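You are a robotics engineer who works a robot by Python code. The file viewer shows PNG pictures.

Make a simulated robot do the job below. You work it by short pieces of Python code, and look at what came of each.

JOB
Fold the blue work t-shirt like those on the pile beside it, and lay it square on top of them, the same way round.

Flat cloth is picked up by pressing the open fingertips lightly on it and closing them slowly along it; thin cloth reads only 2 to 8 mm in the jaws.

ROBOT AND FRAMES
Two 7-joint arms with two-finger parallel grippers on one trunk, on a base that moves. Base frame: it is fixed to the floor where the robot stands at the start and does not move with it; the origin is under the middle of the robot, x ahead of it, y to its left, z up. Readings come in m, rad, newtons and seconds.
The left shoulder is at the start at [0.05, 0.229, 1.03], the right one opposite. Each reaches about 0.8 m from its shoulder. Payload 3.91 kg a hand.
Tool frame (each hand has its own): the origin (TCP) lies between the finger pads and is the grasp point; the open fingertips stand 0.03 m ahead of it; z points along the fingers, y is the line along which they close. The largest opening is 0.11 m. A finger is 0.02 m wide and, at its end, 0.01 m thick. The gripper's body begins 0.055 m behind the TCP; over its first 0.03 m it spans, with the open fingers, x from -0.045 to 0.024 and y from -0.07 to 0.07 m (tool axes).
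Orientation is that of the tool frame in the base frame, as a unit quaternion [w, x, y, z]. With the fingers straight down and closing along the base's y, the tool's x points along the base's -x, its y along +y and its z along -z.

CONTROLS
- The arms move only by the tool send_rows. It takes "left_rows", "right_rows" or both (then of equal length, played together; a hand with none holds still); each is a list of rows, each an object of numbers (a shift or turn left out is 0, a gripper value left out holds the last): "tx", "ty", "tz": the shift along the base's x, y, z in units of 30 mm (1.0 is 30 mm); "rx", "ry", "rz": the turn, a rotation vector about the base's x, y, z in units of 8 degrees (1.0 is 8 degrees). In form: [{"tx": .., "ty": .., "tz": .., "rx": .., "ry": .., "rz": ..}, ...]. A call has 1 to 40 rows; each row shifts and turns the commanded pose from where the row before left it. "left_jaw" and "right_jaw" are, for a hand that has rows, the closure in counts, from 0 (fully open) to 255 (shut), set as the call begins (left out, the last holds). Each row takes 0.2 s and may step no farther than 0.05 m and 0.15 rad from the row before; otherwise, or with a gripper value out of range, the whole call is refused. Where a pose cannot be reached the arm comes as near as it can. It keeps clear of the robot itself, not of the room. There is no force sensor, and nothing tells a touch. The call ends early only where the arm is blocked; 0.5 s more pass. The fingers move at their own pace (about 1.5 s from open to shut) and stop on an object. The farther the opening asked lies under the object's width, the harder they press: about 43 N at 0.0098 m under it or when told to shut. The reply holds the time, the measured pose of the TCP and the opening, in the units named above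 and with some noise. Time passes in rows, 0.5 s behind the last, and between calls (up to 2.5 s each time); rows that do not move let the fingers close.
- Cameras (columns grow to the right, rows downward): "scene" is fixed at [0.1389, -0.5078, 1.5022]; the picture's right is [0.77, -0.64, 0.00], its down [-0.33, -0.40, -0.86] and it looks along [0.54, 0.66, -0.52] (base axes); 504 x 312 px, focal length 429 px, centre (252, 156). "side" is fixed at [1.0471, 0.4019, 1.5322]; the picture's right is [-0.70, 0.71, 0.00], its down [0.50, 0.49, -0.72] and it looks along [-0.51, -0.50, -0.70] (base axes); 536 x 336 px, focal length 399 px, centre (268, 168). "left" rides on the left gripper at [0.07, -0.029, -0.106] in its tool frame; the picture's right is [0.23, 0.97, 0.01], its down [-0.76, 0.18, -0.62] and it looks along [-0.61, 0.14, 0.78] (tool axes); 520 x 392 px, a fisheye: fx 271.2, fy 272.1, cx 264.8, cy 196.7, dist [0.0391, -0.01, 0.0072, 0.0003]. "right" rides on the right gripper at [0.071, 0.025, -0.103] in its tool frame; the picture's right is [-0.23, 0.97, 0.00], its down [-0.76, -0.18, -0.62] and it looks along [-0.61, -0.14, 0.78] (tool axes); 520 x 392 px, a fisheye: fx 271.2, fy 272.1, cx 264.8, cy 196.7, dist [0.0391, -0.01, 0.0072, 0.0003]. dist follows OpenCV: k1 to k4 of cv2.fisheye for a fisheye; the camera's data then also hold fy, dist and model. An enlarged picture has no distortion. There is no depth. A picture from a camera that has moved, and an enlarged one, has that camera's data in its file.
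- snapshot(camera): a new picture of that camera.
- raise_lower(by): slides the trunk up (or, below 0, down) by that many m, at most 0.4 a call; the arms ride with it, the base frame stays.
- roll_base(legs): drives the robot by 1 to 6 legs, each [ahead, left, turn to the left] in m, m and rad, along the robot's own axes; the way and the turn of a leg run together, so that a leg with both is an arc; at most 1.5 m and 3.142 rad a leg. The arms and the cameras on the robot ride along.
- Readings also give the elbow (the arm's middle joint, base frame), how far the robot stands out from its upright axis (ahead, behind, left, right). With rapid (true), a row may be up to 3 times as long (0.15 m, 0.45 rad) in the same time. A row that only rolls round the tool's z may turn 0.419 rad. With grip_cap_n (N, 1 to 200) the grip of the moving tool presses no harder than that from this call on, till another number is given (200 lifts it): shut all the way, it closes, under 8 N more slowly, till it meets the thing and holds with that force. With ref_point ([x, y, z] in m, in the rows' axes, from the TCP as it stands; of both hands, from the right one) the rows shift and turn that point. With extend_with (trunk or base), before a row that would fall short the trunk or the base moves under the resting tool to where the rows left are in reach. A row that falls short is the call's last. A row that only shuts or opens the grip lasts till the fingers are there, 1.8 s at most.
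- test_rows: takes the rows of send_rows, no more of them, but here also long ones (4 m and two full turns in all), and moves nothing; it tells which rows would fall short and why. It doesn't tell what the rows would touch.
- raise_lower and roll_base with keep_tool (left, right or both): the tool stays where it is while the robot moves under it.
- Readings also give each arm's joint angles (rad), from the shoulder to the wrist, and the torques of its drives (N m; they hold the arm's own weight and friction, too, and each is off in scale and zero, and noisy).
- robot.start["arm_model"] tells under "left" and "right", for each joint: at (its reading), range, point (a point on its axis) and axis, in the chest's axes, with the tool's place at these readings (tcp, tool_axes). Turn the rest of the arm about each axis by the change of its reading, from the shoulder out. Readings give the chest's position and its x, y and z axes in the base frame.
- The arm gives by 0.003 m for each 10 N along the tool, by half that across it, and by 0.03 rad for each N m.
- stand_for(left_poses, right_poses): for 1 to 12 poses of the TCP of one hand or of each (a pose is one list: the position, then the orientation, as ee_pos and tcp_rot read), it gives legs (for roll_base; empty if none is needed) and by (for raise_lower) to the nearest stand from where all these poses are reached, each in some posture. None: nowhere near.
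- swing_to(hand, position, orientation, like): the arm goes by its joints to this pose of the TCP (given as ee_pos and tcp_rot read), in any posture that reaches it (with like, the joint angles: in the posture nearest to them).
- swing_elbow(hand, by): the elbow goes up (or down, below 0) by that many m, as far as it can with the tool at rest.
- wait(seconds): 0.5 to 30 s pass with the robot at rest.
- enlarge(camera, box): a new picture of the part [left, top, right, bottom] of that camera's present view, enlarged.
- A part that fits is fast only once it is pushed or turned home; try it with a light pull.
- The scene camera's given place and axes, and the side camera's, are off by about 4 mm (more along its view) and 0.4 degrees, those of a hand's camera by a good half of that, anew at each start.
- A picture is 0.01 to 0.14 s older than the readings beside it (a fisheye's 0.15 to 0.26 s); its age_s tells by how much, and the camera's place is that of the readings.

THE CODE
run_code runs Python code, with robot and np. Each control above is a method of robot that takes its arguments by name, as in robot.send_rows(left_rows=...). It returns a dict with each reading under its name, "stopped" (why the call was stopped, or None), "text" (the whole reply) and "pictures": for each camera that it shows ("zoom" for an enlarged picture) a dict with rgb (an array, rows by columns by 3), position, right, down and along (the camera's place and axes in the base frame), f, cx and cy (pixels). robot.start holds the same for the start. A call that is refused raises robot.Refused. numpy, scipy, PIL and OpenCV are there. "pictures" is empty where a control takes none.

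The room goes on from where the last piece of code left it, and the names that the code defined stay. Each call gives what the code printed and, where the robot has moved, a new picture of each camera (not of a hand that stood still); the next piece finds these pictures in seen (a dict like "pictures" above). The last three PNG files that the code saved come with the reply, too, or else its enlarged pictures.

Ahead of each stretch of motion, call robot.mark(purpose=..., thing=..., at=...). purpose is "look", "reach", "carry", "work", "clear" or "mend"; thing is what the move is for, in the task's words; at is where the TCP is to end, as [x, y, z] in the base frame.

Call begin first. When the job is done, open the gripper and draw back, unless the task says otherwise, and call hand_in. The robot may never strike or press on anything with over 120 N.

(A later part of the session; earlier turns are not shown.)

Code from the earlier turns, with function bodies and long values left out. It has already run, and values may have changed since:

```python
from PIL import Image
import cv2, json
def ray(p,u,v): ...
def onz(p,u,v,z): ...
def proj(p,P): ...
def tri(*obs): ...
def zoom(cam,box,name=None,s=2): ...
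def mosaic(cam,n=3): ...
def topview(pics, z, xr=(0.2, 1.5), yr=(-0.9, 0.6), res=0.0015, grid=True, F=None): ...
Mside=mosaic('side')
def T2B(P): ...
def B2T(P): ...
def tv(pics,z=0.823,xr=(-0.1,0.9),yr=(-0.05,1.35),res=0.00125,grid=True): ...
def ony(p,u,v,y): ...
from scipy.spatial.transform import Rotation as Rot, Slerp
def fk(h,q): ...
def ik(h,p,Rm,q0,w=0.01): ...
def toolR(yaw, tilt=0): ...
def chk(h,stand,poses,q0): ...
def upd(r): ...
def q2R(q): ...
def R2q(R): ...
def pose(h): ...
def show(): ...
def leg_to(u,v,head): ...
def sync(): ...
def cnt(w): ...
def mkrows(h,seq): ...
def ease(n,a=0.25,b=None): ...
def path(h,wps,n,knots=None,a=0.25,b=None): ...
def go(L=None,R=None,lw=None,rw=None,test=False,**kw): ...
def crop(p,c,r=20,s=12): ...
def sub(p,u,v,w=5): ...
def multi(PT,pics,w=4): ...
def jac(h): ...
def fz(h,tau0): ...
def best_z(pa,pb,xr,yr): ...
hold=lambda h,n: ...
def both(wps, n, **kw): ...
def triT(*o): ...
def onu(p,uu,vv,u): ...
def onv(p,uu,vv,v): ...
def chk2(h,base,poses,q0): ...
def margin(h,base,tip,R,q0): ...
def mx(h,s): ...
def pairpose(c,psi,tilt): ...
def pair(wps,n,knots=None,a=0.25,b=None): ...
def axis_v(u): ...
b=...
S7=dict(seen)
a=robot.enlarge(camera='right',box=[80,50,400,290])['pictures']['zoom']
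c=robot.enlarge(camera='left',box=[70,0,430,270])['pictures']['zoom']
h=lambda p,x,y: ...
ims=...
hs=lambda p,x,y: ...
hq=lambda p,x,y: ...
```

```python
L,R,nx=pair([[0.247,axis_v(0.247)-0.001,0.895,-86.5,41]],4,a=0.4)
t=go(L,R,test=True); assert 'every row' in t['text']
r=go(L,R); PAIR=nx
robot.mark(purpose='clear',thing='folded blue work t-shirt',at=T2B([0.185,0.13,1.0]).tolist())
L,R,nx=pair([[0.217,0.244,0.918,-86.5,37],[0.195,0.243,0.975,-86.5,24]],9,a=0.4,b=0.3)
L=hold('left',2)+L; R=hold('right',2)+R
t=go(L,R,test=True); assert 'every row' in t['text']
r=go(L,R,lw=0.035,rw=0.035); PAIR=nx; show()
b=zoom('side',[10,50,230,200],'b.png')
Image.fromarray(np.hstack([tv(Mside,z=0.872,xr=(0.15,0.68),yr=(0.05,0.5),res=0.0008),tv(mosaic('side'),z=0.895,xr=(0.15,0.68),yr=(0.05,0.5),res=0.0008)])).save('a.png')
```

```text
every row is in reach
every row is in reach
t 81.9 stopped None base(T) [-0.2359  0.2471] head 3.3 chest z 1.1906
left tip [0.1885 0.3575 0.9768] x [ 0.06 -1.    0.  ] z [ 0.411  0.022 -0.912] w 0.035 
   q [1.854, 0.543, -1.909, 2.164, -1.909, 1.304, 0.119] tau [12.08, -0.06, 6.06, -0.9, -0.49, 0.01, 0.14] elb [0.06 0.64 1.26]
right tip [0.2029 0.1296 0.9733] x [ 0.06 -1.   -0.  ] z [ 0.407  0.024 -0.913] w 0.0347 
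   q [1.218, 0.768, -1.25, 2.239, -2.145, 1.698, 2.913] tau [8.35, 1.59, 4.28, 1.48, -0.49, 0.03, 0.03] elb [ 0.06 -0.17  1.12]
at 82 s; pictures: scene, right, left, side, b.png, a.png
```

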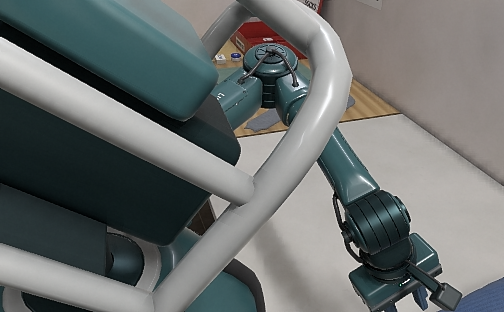

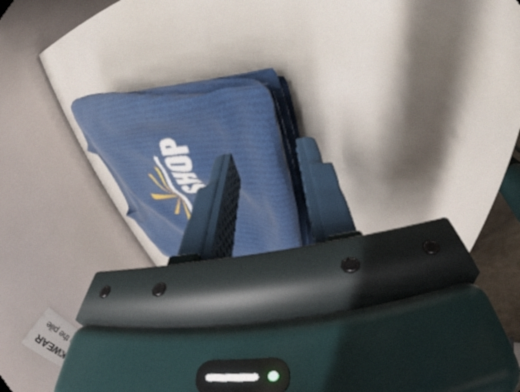

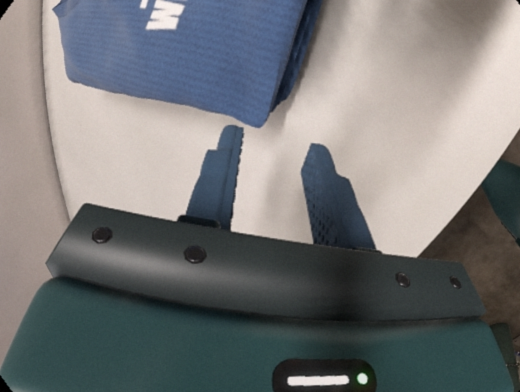

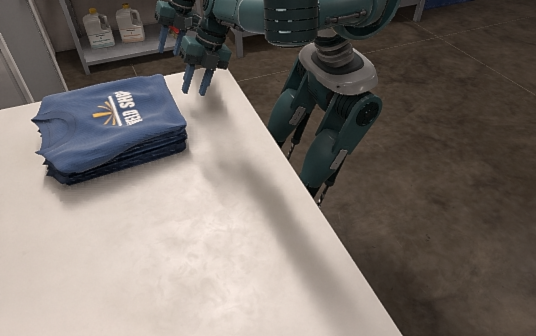

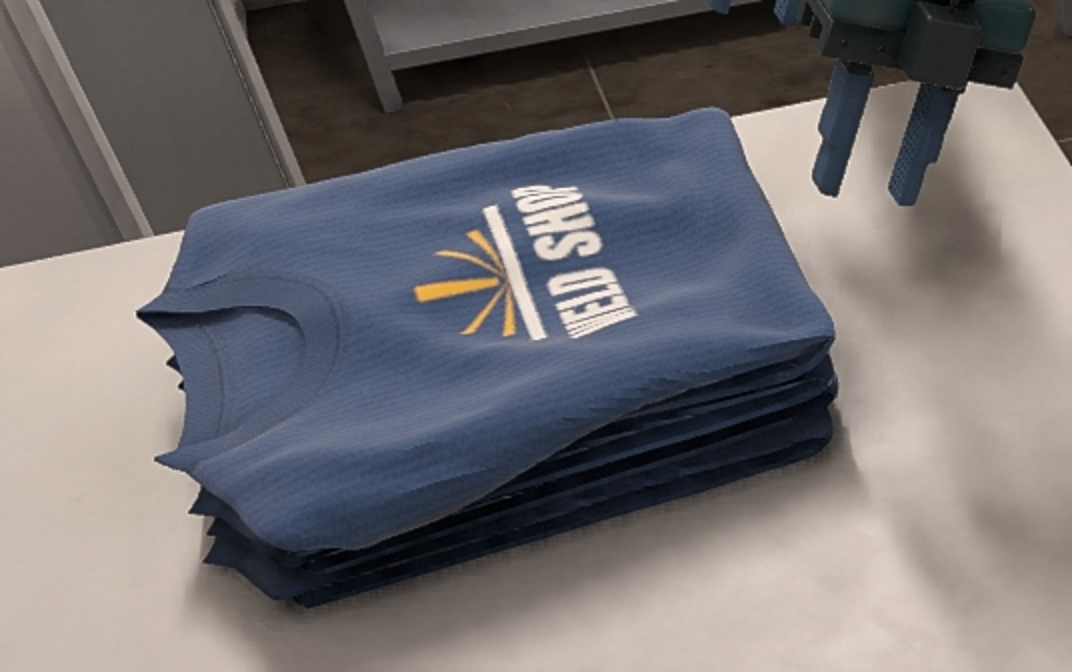

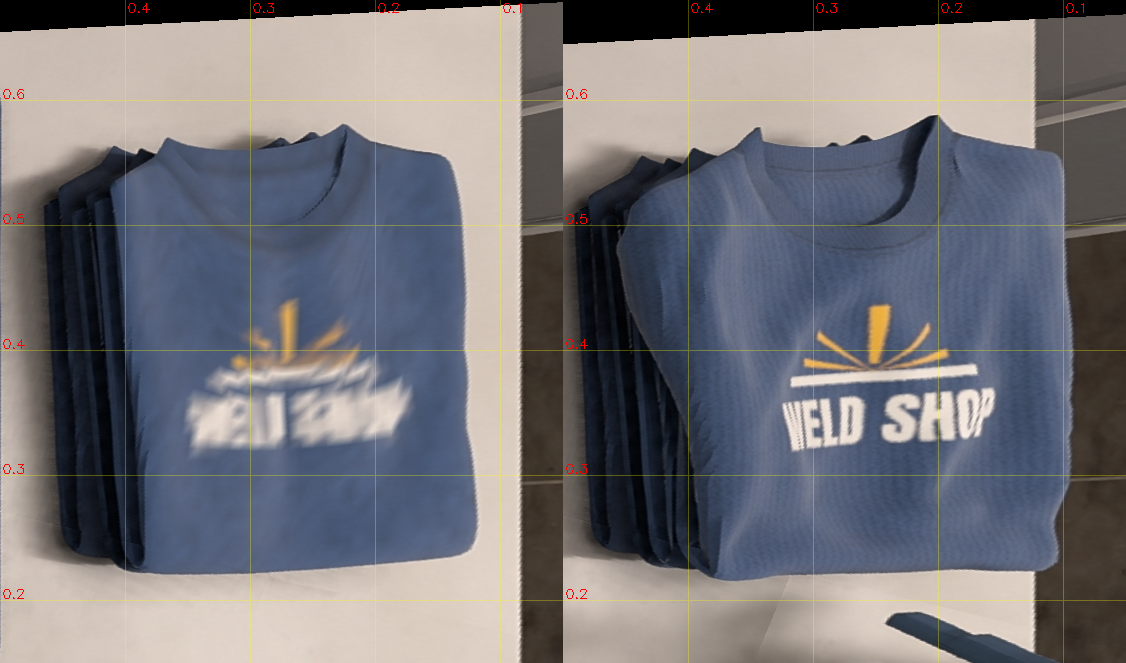

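```python
S8=dict(seen)
print(B2T(S8['left']['position']),B2T(S8['right']['position']))
def outline(im,xr,yr,res):
    pts=np.array([[0.228,0.381],[0.35,0.388],[0.545,0.402],[0.575,0.338],[0.585,0.203],[0.565,0.135],[0.4,0.12],[0.245,0.118]])
    px=np.stack([(yr[1]-pts[:,1])/res,(xr[1]-pts[:,0])/res],1).astype(np.int32)
    return cv2.polylines(im.copy(),[px],True,(255,0,0),1)
xr=(0.15,0.68);yr=(0.05,0.5)
ims=[outline(tv([S8[k]],z=0.893,xr=xr,yr=yr,res=0.0008),xr,yr,0.0008) for k in('left','right')]
Image.fromarray(np.hstack(ims)).save('a.png')
a=robot.enlarge(camera='right',box=[50,50,330,290])['pictures']['zoom']; Image.fromarray(a['rgb']).resize((a['rgb'].shape[1]*2,a['rgb'].shape[0]*2),Image.BICUBIC).save('b.png')
c=robot.enlarge(camera='left',box=[30,0,330,160])['pictures']['zoom']; Image.fromarray(c['rgb']).resize((c['rgb'].shape[1]*2,c['rgb'].shape[0]*2),Image.BICUBIC).save('c.png')
```

```text
[0.159  0.2857 1.1076] [0.138  0.0505 1.0894]
at 82 s; pictures: a.png, b.png, c.png
```

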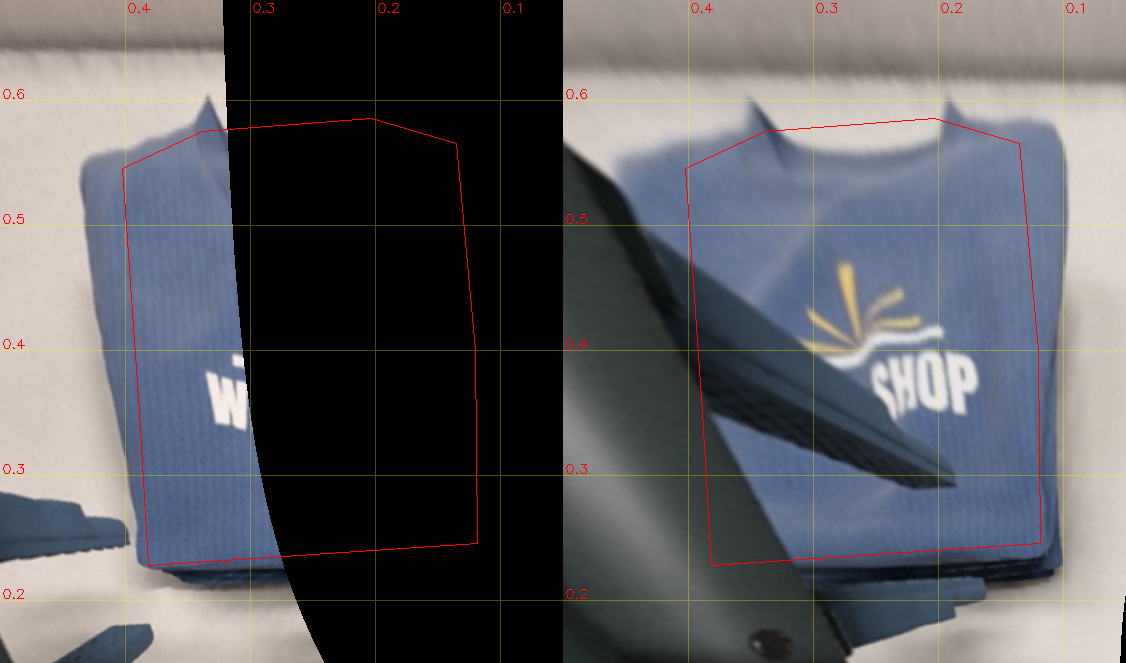

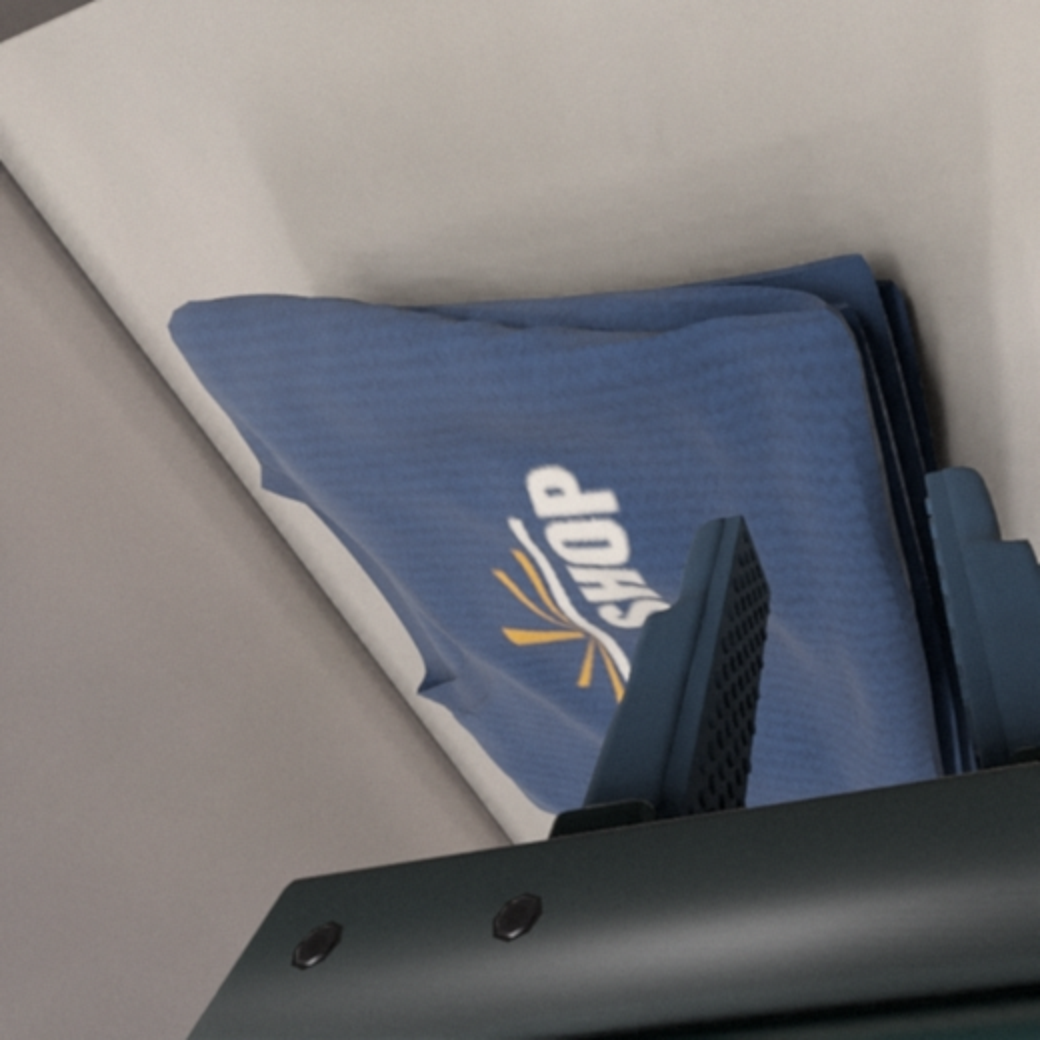

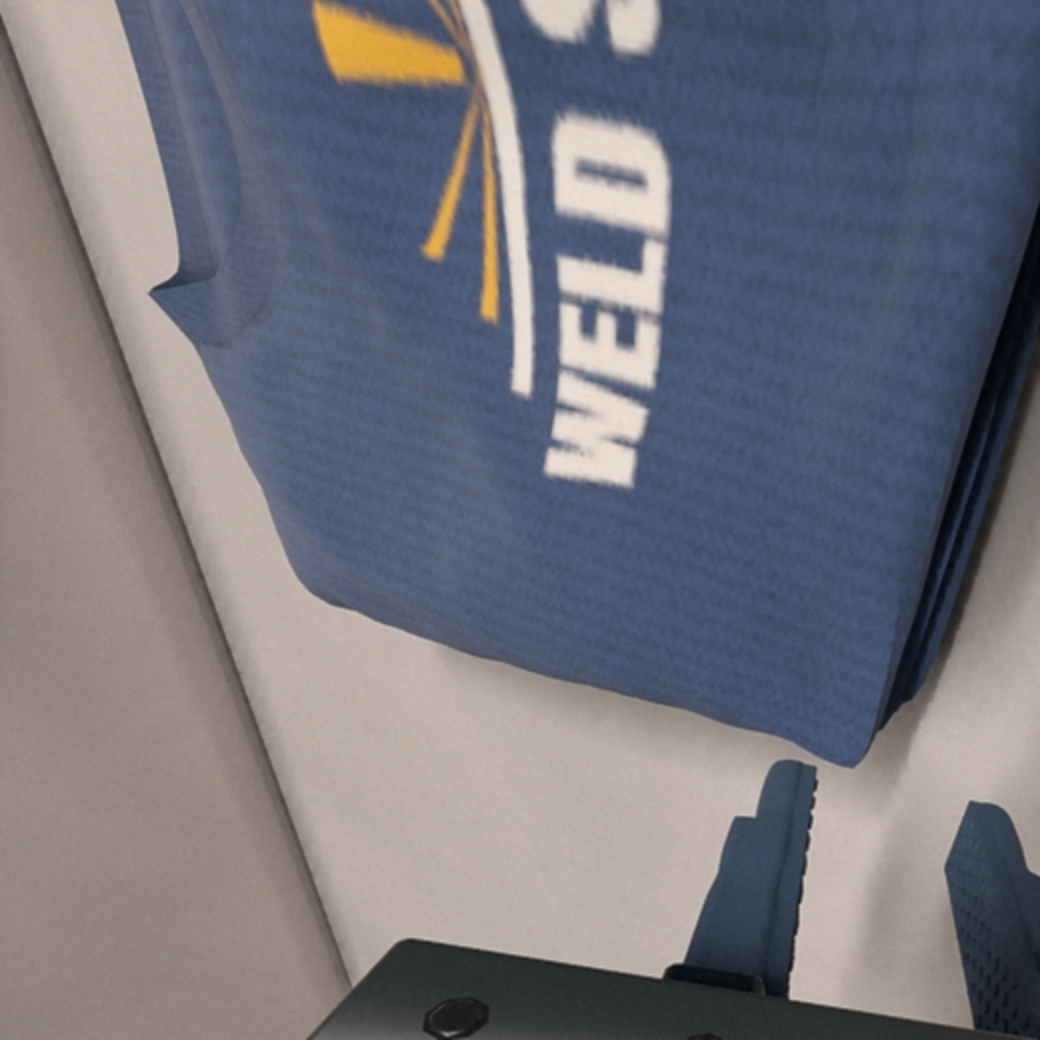

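```python
def yawR(d,tilt): return Rot.from_euler('z',d,degrees=True).as_matrix()@toolR(-90,tilt)
RLp=yawR(-11,52); RRp=yawR(22,52)
L=path('left',[([0.36,0.44,0.965],yawR(-4,40)),([0.49,0.468,0.915],yawR(-10,50)),([0.525,0.462,0.877],RLp)],16,a=0.2,b=0.4)
R=path('right',[([0.37,0.075,0.965],yawR(12,40)),([0.505,0.06,0.912],yawR(21,50)),([0.54,0.07,0.873],RRp)],16,a=0.2,b=0.4)
L2=[(np.array([0.527,v,0.878]),RLp) for v in np.linspace(0.455,0.41,5)]
R2=[(np.array([0.54,v,0.874]),RRp) for v in np.linspace(0.077,0.12,5)]
t=go(L+L2,R+R2,test=True); assert 'every row' in t['text']
robot.mark(purpose='mend',thing='folded blue work t-shirt (pat the shoulders square with the pile)',at=T2B([0.505,0.41,0.897]).tolist())
r=go(L,R,lw=0,rw=0); show()
b=zoom('side',[0,50,220,200],'b.png')
```

```text
every row is in reach
t 85.5 stopped None base(T) [-0.2359  0.2471] head 3.3 chest z 1.1909
left tip [0.5256 0.4631 0.8771] x [-0.19 -0.98 -0.  ] z [ 0.775 -0.15  -0.614] w 0.0 
   q [1.428, 0.312, -2.047, 0.77, -1.852, 0.251, -0.906] tau [17.71, -0.27, 4.68, -2.13, -0.14, -0.69, 0.08] elb [0.09 0.58 1.14]
right tip [0.5407 0.0713 0.8732] x [ 0.38 -0.93 -0.  ] z [ 0.726  0.296 -0.621] w 0.0 
   q [1.124, 0.44, -1.216, 0.768, -1.895, 0.483, 1.491] tau [12.7, 2.1, 3.22, 2.3, -0.2, -0.8, 0.01] elb [ 0.1  -0.08  1.07]
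at 86 s; pictures: scene, right, left, side, b.png
```

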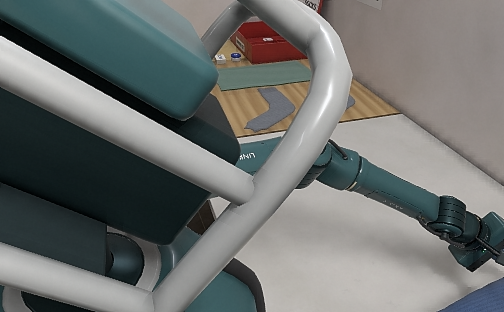

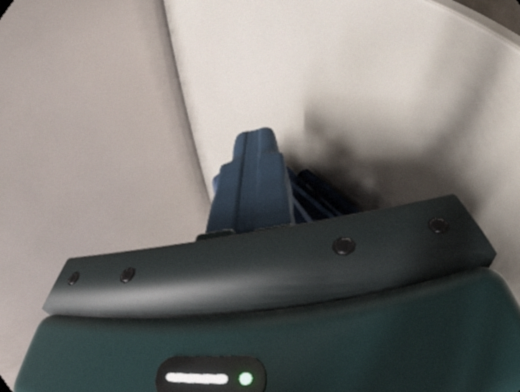

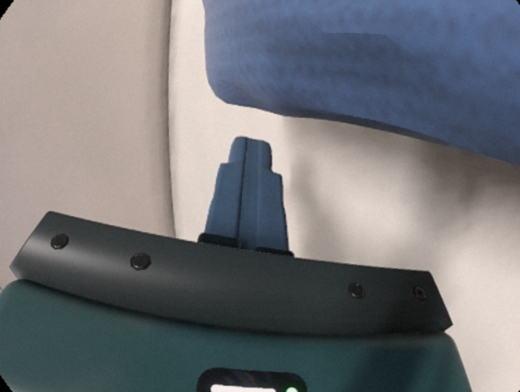

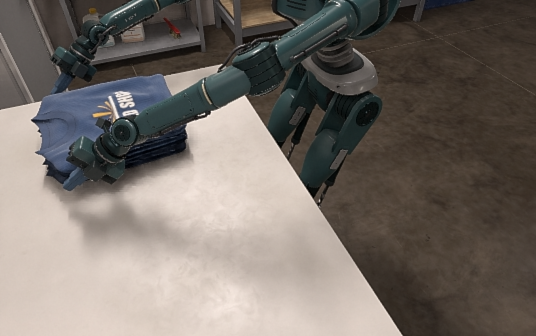

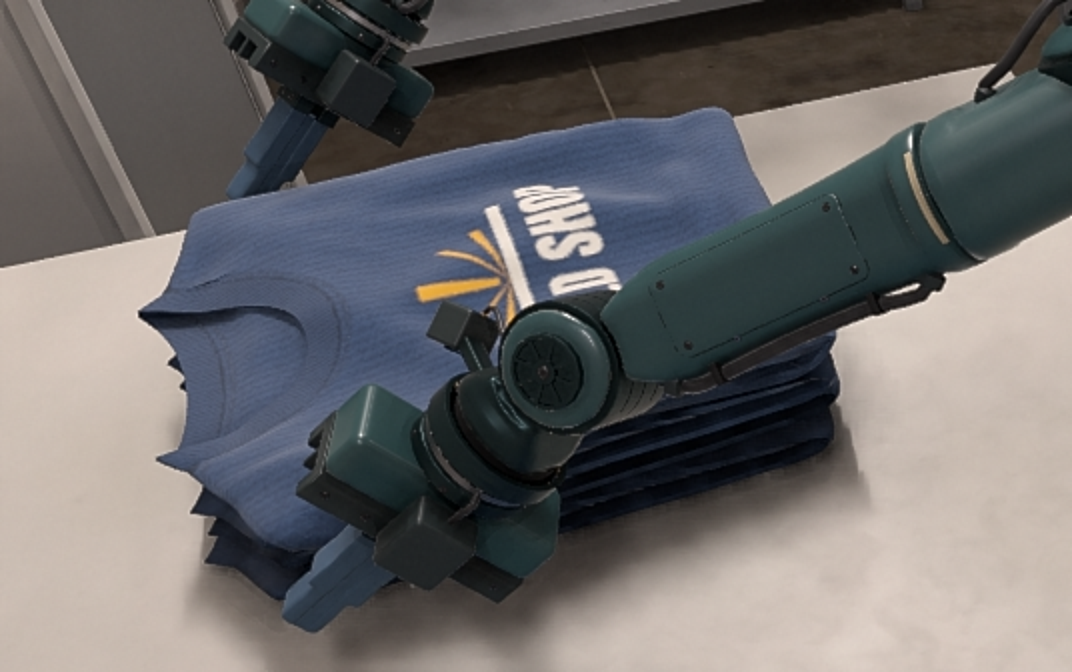

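```python
L=path('left',[([0.528,0.410,0.880],RLp)],9,a=0.25,b=0.3)
R=path('right',[([0.542,0.121,0.877],RRp)],9,a=0.25,b=0.3)
r=go(L,R); show()
b=zoom('side',[0,50,220,200],'b.png')
```

```text
t 87.7 stopped None base(T) [-0.2359  0.2471] head 3.3 chest z 1.1909
left tip [0.529  0.4134 0.88  ] x [-0.19 -0.98 -0.01] z [ 0.775 -0.145 -0.615] w 0.0 
   q [1.421, 0.213, -2.028, 0.737, -1.997, 0.318, -0.742] tau [18.06, -3.18, 4.98, 0.11, -0.06, -1.12, 0.16] elb [0.1  0.55 1.14]
right tip [0.5428 0.1206 0.8768] x [ 0.37 -0.93  0.  ] z [ 0.729  0.292 -0.619] w 0.0 
   q [1.147, 0.349, -1.25, 0.752, -2.044, 0.492, 1.669] tau [13.35, -0.57, 3.1, 3.18, 0.02, -0.95, 0.02] elb [ 0.11 -0.05  1.07]
at 88 s; pictures: scene, right, left, side, b.png
```

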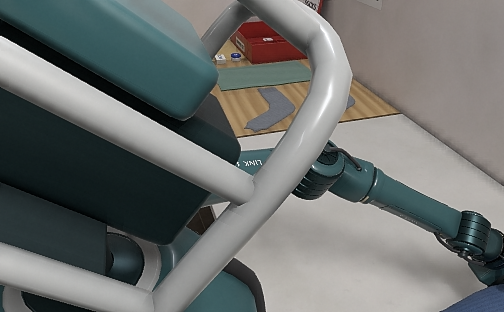

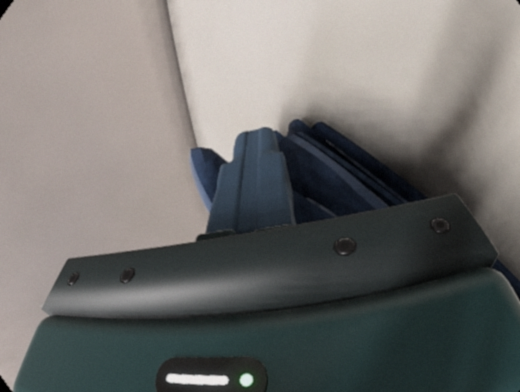

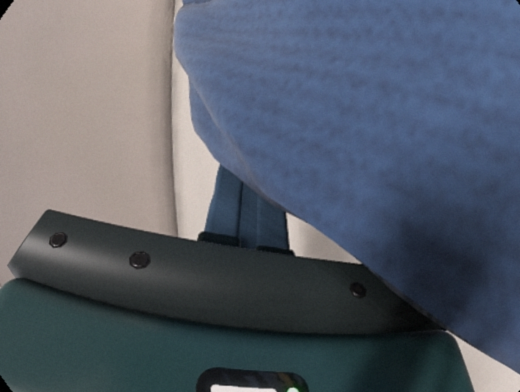

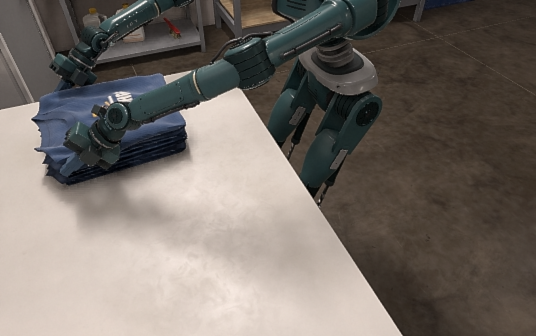

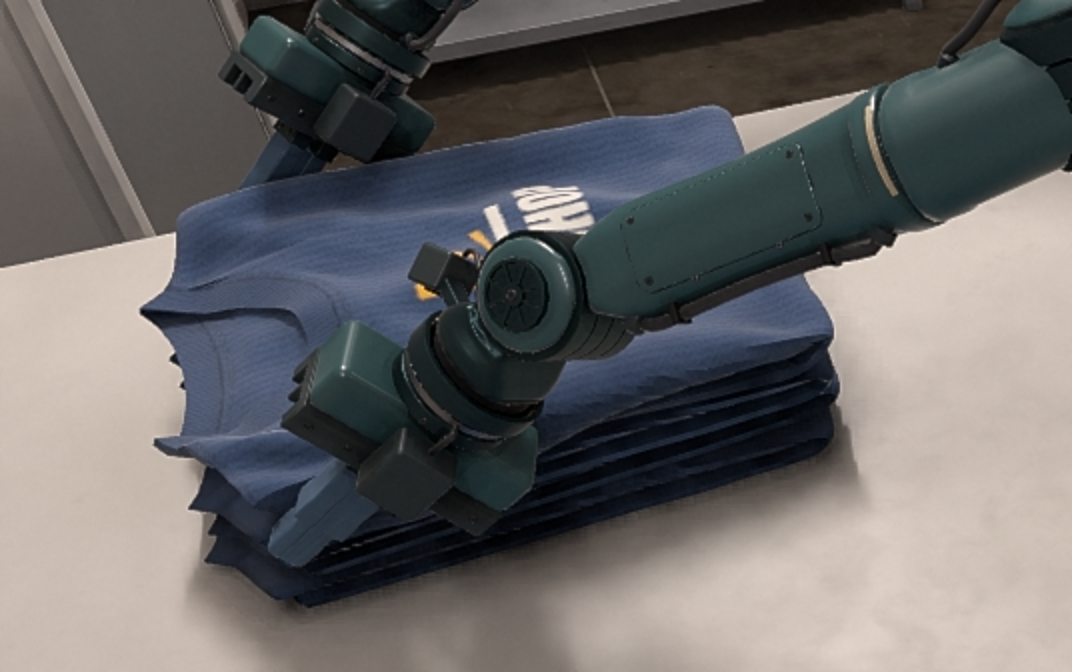

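```python
def hz(cam,box,name):
    p=robot.enlarge(camera=cam,box=box)['pictures']['zoom']; Image.fromarray(p['rgb']).resize((p['rgb'].shape[1]*2,p['rgb'].shape[0]*2),Image.BICUBIC).save(name); return p
d=zoom('side',[25,120,125,190],'a.png')
a=hz('right',[170,90,390,260],'b.png')
c=zoom('side',[20,65,120,130],'c.png')
```

```text
at 88 s; pictures: a.png, b.png, c.png
```

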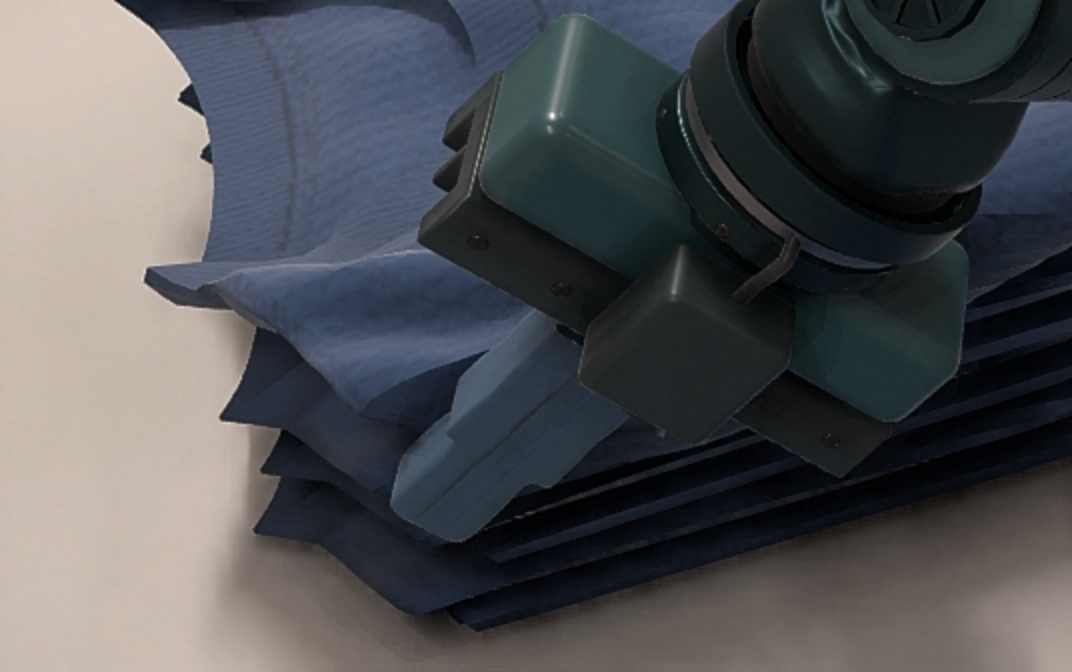

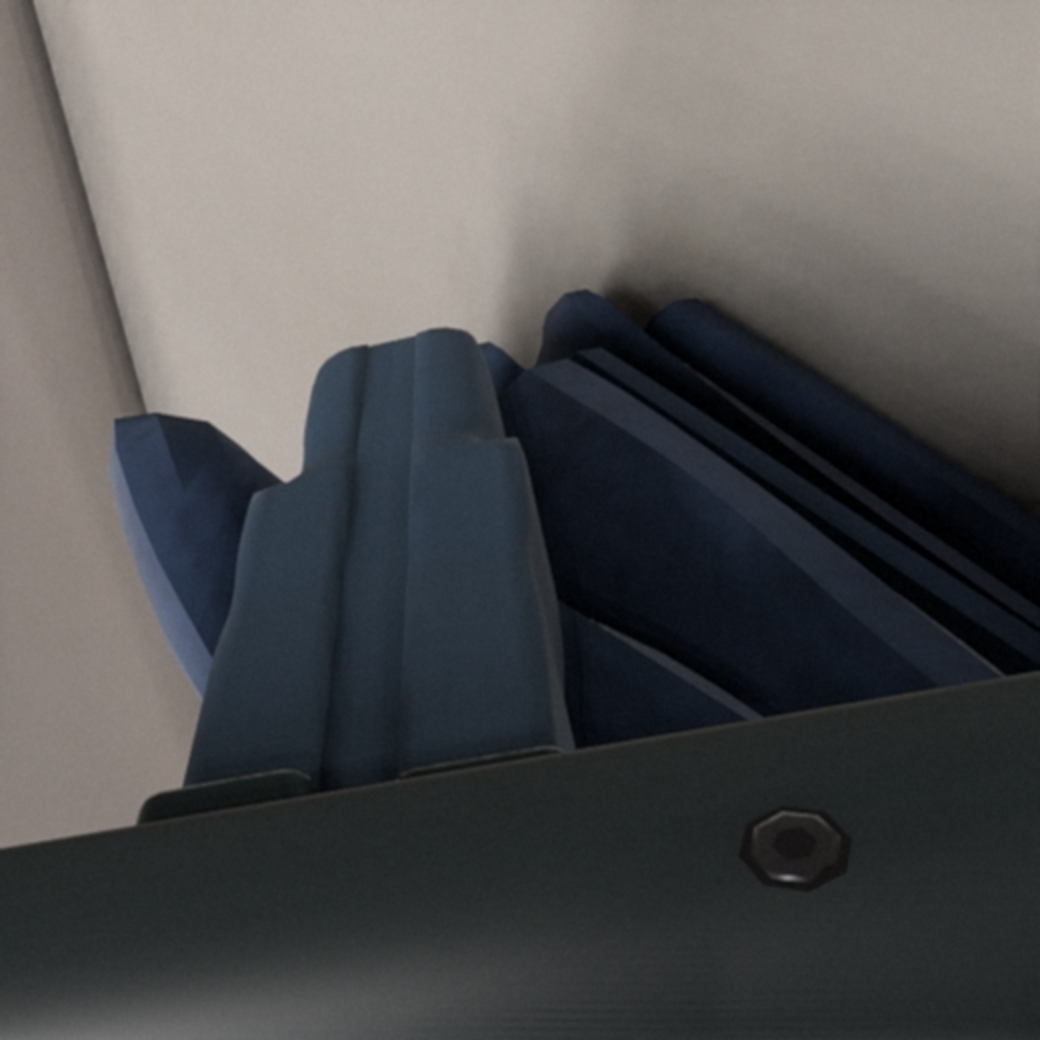

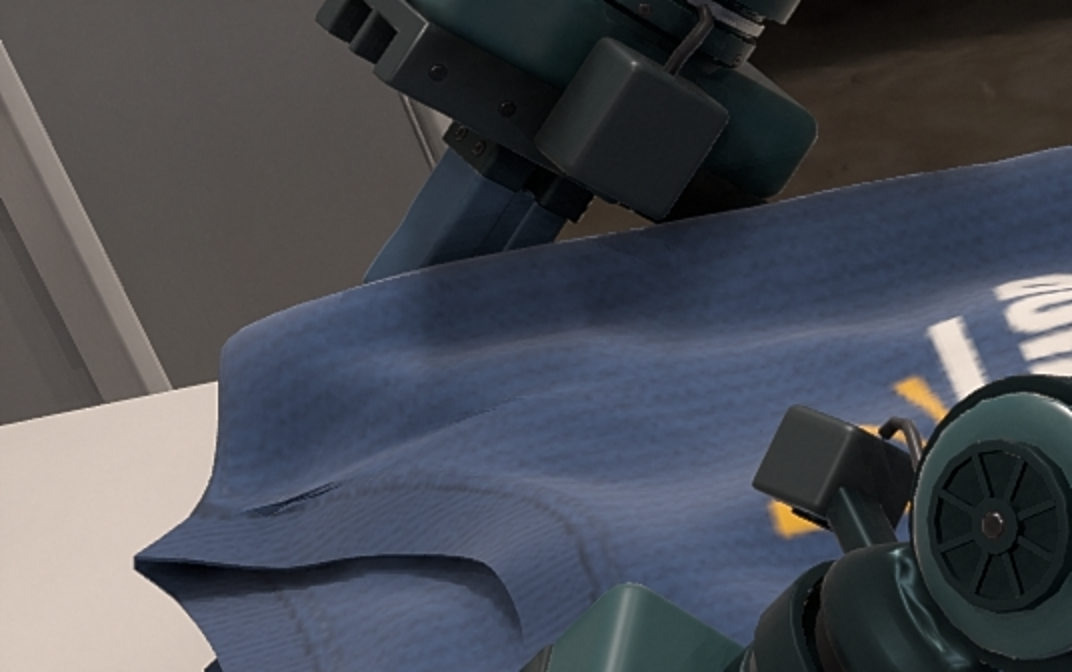

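```python
robot.mark(purpose='clear',thing='folded blue work t-shirt',at=T2B([0.47,0.46,0.97]).tolist())
L=path('left',[([0.526,0.452,0.882],RLp),([0.49,0.465,0.95],yawR(-8,46))],11,a=0.3,b=0.3)
R=path('right',[([0.54,0.079,0.878],RRp),([0.50,0.07,0.946],yawR(16,46))],11,a=0.3,b=0.3)
r=go(L,R); show()
b=zoom('side',[0,50,220,200],'b.png')
Image.fromarray(np.hstack([tv(Mside,z=0.872,xr=(0.15,0.68),yr=(0.05,0.5),res=0.0008),tv(mosaic('side'),z=0.895,xr=(0.15,0.68),yr=(0.05,0.5),res=0.0008)])).save('a.png')
```

```text
t 90.3 stopped None base(T) [-0.2359  0.2471] head 3.3 chest z 1.1908
left tip [0.4902 0.4655 0.9505] x [-0.14 -0.99  0.  ] z [ 0.712 -0.103 -0.694] w 0.0 
   q [1.655, 0.456, -2.056, 1.124, -1.888, 0.522, -0.757] tau [16.83, -0.41, 6.09, -2.32, -0.22, -0.63, 0.06] elb [0.08 0.62 1.2 ]
right tip [0.5003 0.0702 0.9455] x [ 0.28 -0.96 -0.  ] z [ 0.692  0.201 -0.693] w 0.0 
   q [1.229, 0.618, -1.272, 1.196, -2.178, 0.799, 2.016] tau [12.18, 1.52, 4.62, 1.49, -0.25, -0.73, -0.08] elb [ 0.09 -0.13  1.11]
at 90 s; pictures: scene, right, left, side, b.png, a.png
```

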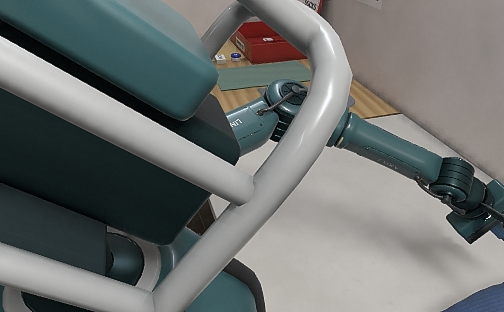

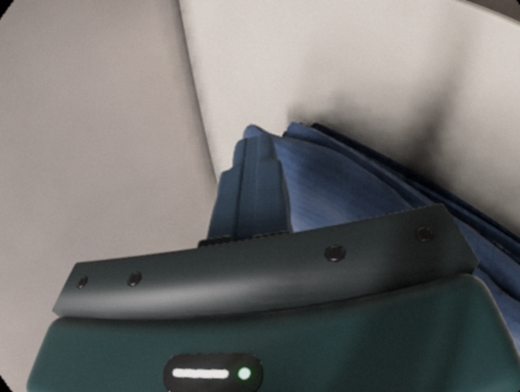

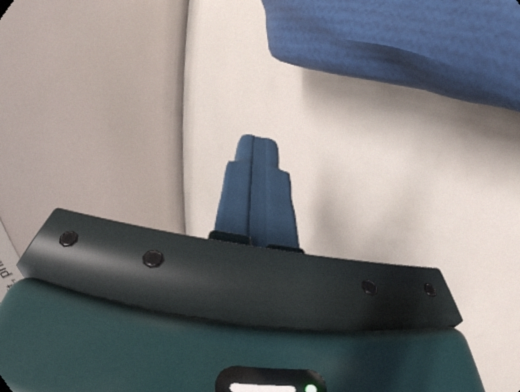

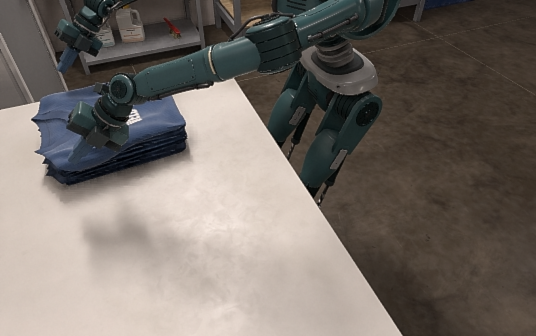

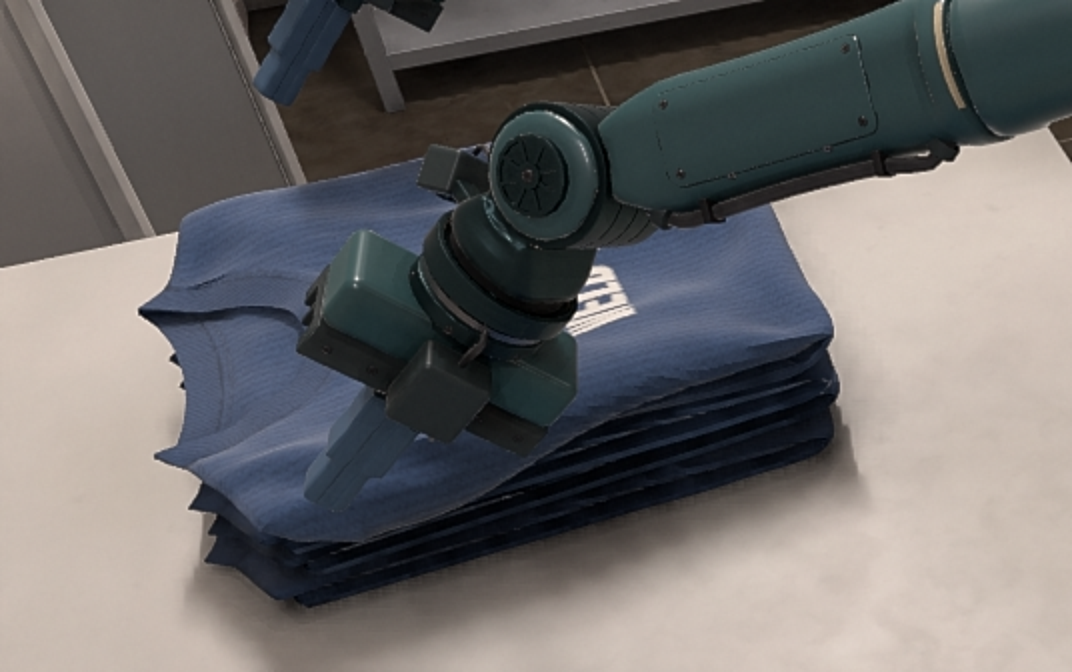

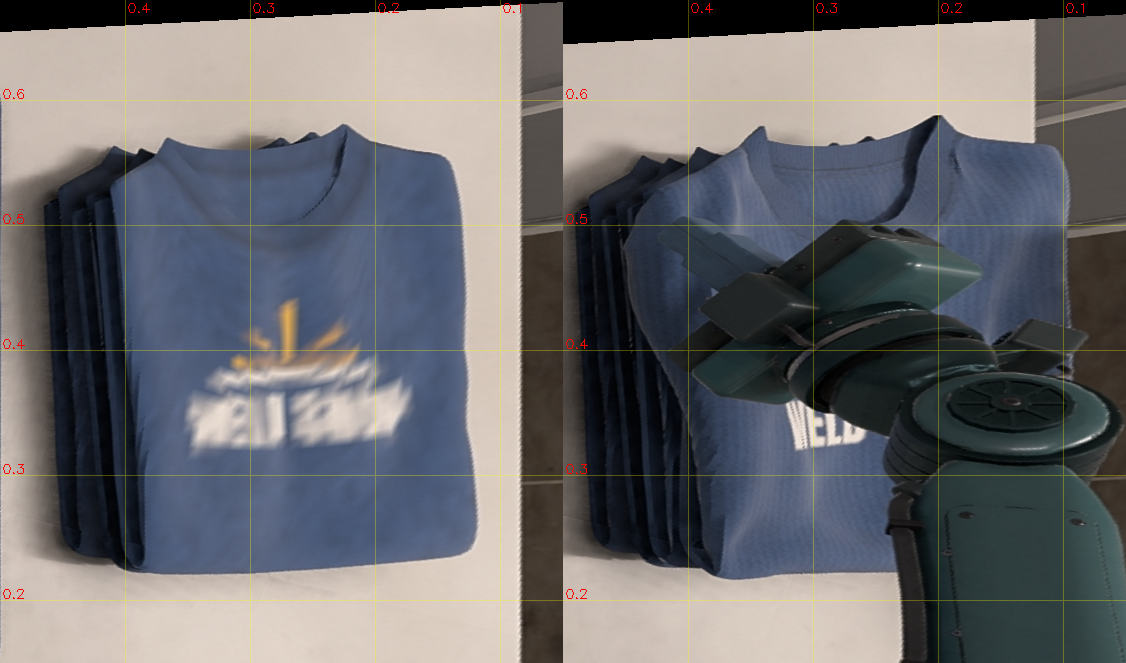

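```python
S9=dict(seen)
print(B2T(S9['left']['position']),B2T(S9['right']['position']))
xr=(0.3,0.68);yr=(0.05,0.5)
ims=[outline(tv([S9[k]],z=0.893,xr=xr,yr=yr,res=0.0008),xr,yr,0.0008) for k in('left','right')]
Image.fromarray(np.hstack(ims)).save('a.png')
d=zoom('side',[25,120,125,190],'c.png')
a=hz('right',[190,80,460,260],'b.png')
```

```text
[0.396  0.4055 1.0524] [ 0.4144 -0.0263  1.0236]
at 90 s; pictures: a.png, c.png, b.png
```

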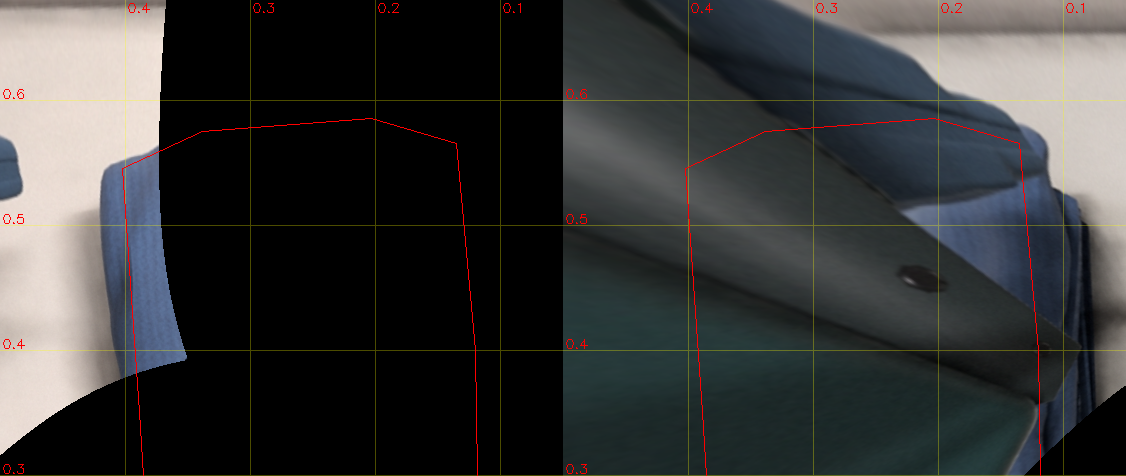

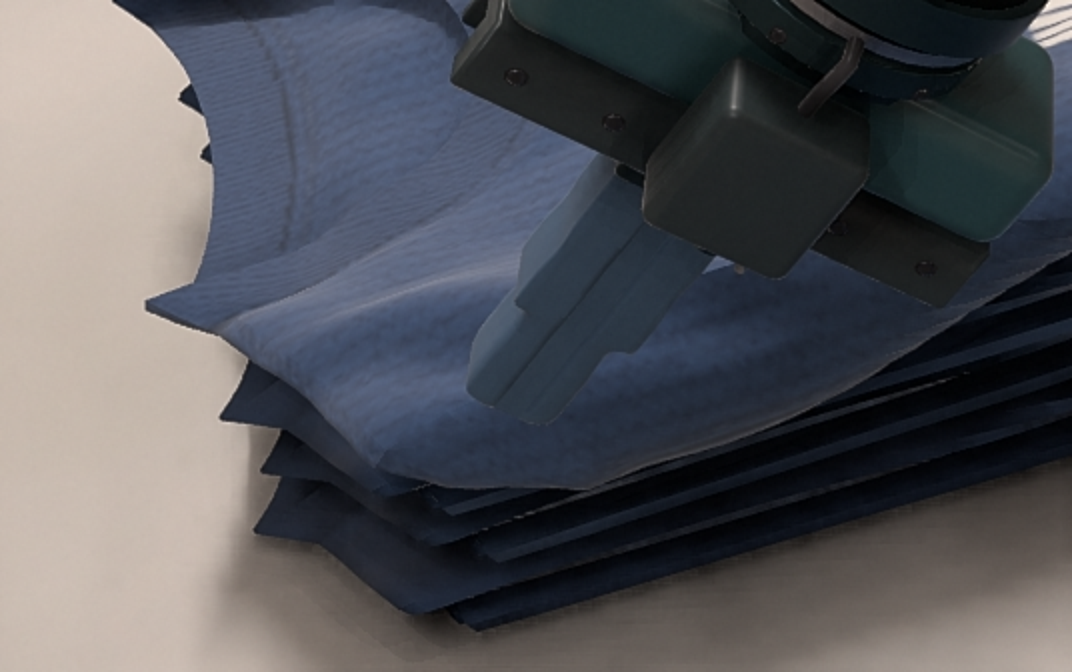

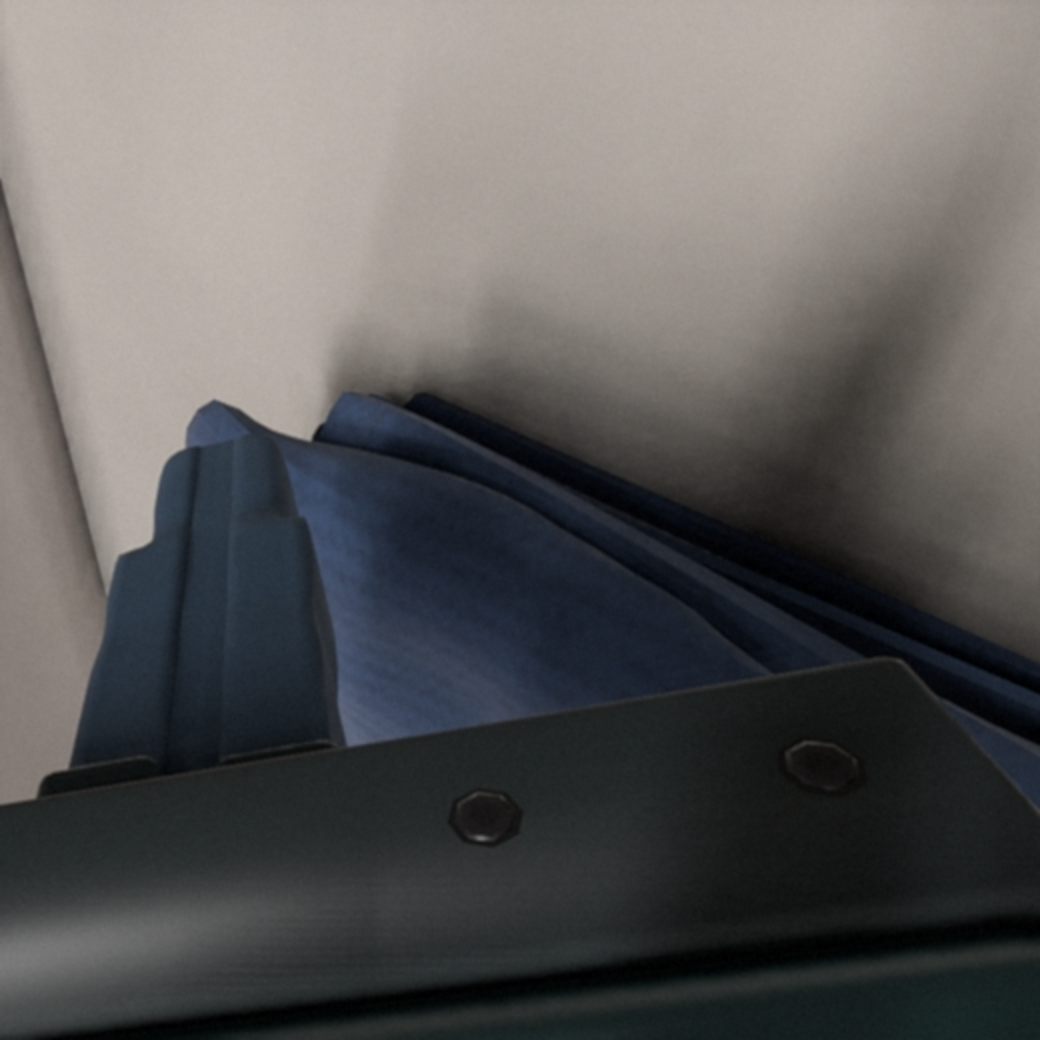

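```python
RLp=yawR(-13,47); RRp=yawR(22,47)
L=path('left',[([0.508,0.452,0.90],RLp),([0.513,0.43,0.890],RLp),([0.515,0.394,0.891],RLp)],15,a=0.2,b=0.4,knots=[0,0.4,0.65,1])
R=path('right',[([0.525,0.078,0.895],RRp),([0.533,0.099,0.885],RRp),([0.535,0.137,0.886],RRp)],15,a=0.2,b=0.4,knots=[0,0.4,0.65,1])
t=go(L,R,test=True); assert 'every row' in t['text']
robot.mark(purpose='mend',thing='folded blue work t-shirt (pat the shoulders square with the pile)',at=T2B([0.494,0.399,0.911]).tolist())
r=go(L,R); show()
b=zoom('side',[0,50,220,200],'b.png')
```

```text
every row is in reach
t 93.7 stopped None base(T) [-0.2359  0.2471] head 3.3 chest z 1.1908
left tip [0.5151 0.3946 0.8924] x [-0.22 -0.97 -0.  ] z [ 0.713 -0.162 -0.682] w 0.0 
   q [1.477, 0.216, -2.018, 0.803, -1.805, 0.419, -0.918] tau [16.48, -1.13, 4.58, -1.45, -0.06, -0.6, 0.1] elb [0.1  0.55 1.15]
right tip [0.5361 0.137  0.8887] x [ 0.38 -0.93  0.  ] z [ 0.682  0.275 -0.678] w 0.0 
   q [1.196, 0.325, -1.276, 0.77, -2.056, 0.613, 1.73] tau [11.37, 0.01, 2.41, 2.51, -0.04, -0.41, 0.05] elb [ 0.11 -0.04  1.09]
at 94 s; pictures: scene, right, left, side, b.png
```

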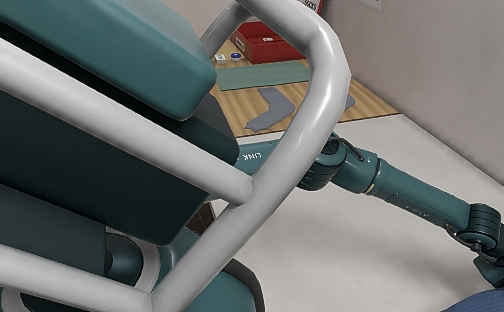

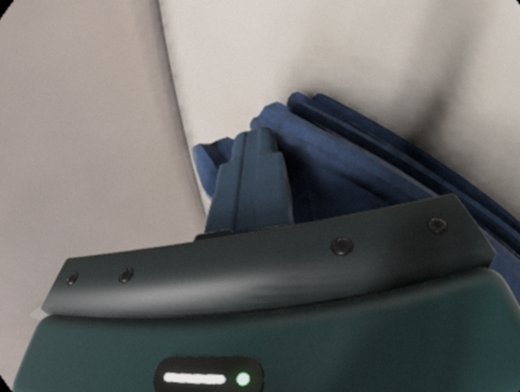

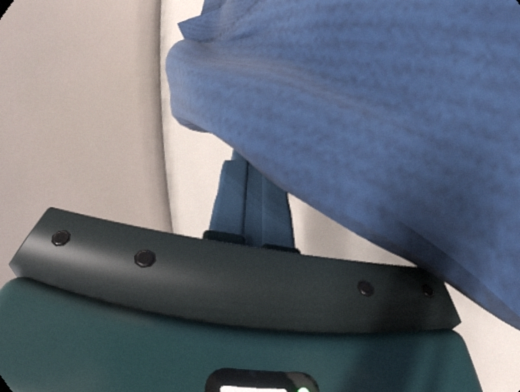

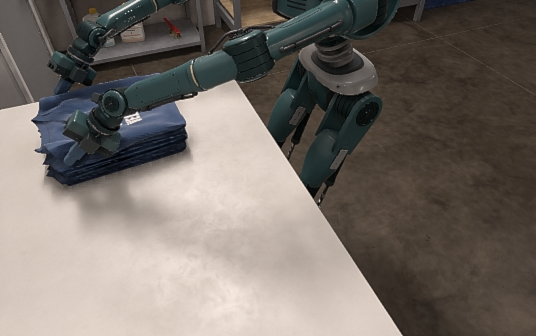

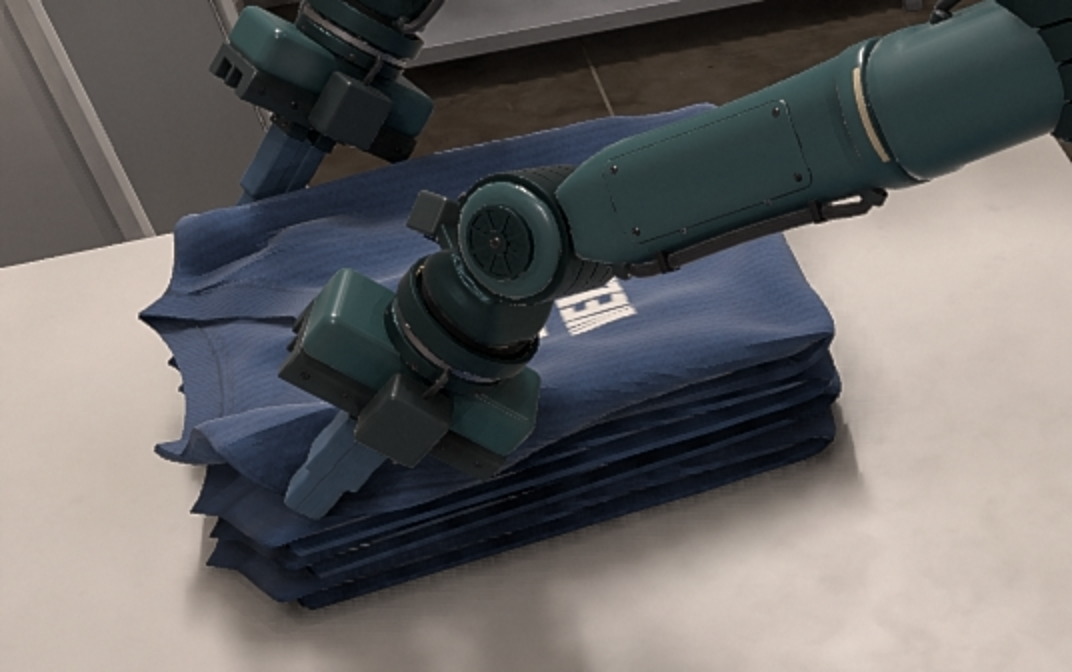

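```python
robot.mark(purpose='clear',thing='folded blue work t-shirt',at=T2B([0.17,0.36,1.07]).tolist())
L=path('left',[([0.514,0.402,0.896],RLp),([0.51,0.44,0.90],RLp),([0.47,0.46,0.96],yawR(-9,43))],9,a=0.4,b=0.1)
R=path('right',[([0.534,0.129,0.892],RRp),([0.53,0.09,0.896],RRp),([0.485,0.07,0.956],yawR(17,43))],9,a=0.4,b=0.1)
r=go(L,R)
L=path('left',[([0.35,0.43,1.02],yawR(-3,34)),([0.18,0.36,1.045],yawR(3,24))],13,a=0.1,b=0.4)
R=path('right',[([0.36,0.09,1.02],yawR(10,34)),([0.19,0.12,1.045],yawR(5,24))],13,a=0.1,b=0.4)
t=go(L,R,test=True); assert 'every row' in t['text']
r=go(L,R,lw=0.11,rw=0.11); show()
b=zoom('side',[10,50,230,200],'b.png')
Image.fromarray(np.hstack([tv(Mside,z=0.872,xr=(0.15,0.68),yr=(0.05,0.5),res=0.0008),tv(mosaic('side'),z=0.895,xr=(0.15,0.68),yr=(0.05,0.5),res=0.0008)])).save('a.png')
```

```text
every row is in reach
t 98.8 stopped None base(T) [-0.2359  0.2471] head 3.3 chest z 1.19
left tip [0.1801 0.3609 1.0451] x [ 0.05 -1.    0.  ] z [ 0.407  0.018 -0.913] w 0.11 
   q [2.15, 0.543, -1.965, 2.18, -1.635, 1.232, 0.042] tau [10.87, -0.6, 5.68, -2.43, -0.43, -0.03, 0.07] elb [0.03 0.64 1.33]
right tip [0.1908 0.1208 1.0453] x [ 0.09 -1.   -0.  ] z [ 0.406  0.035 -0.913] w 0.11 
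   q [1.449, 0.81, -1.22, 2.276, -1.887, 1.749, 2.915] tau [7.89, 0.52, 3.98, -0.15, -0.51, -0.1, 0.03] elb [ 0.07 -0.18  1.17]
at 99 s; pictures: scene, right, left, side, b.png, a.png
```

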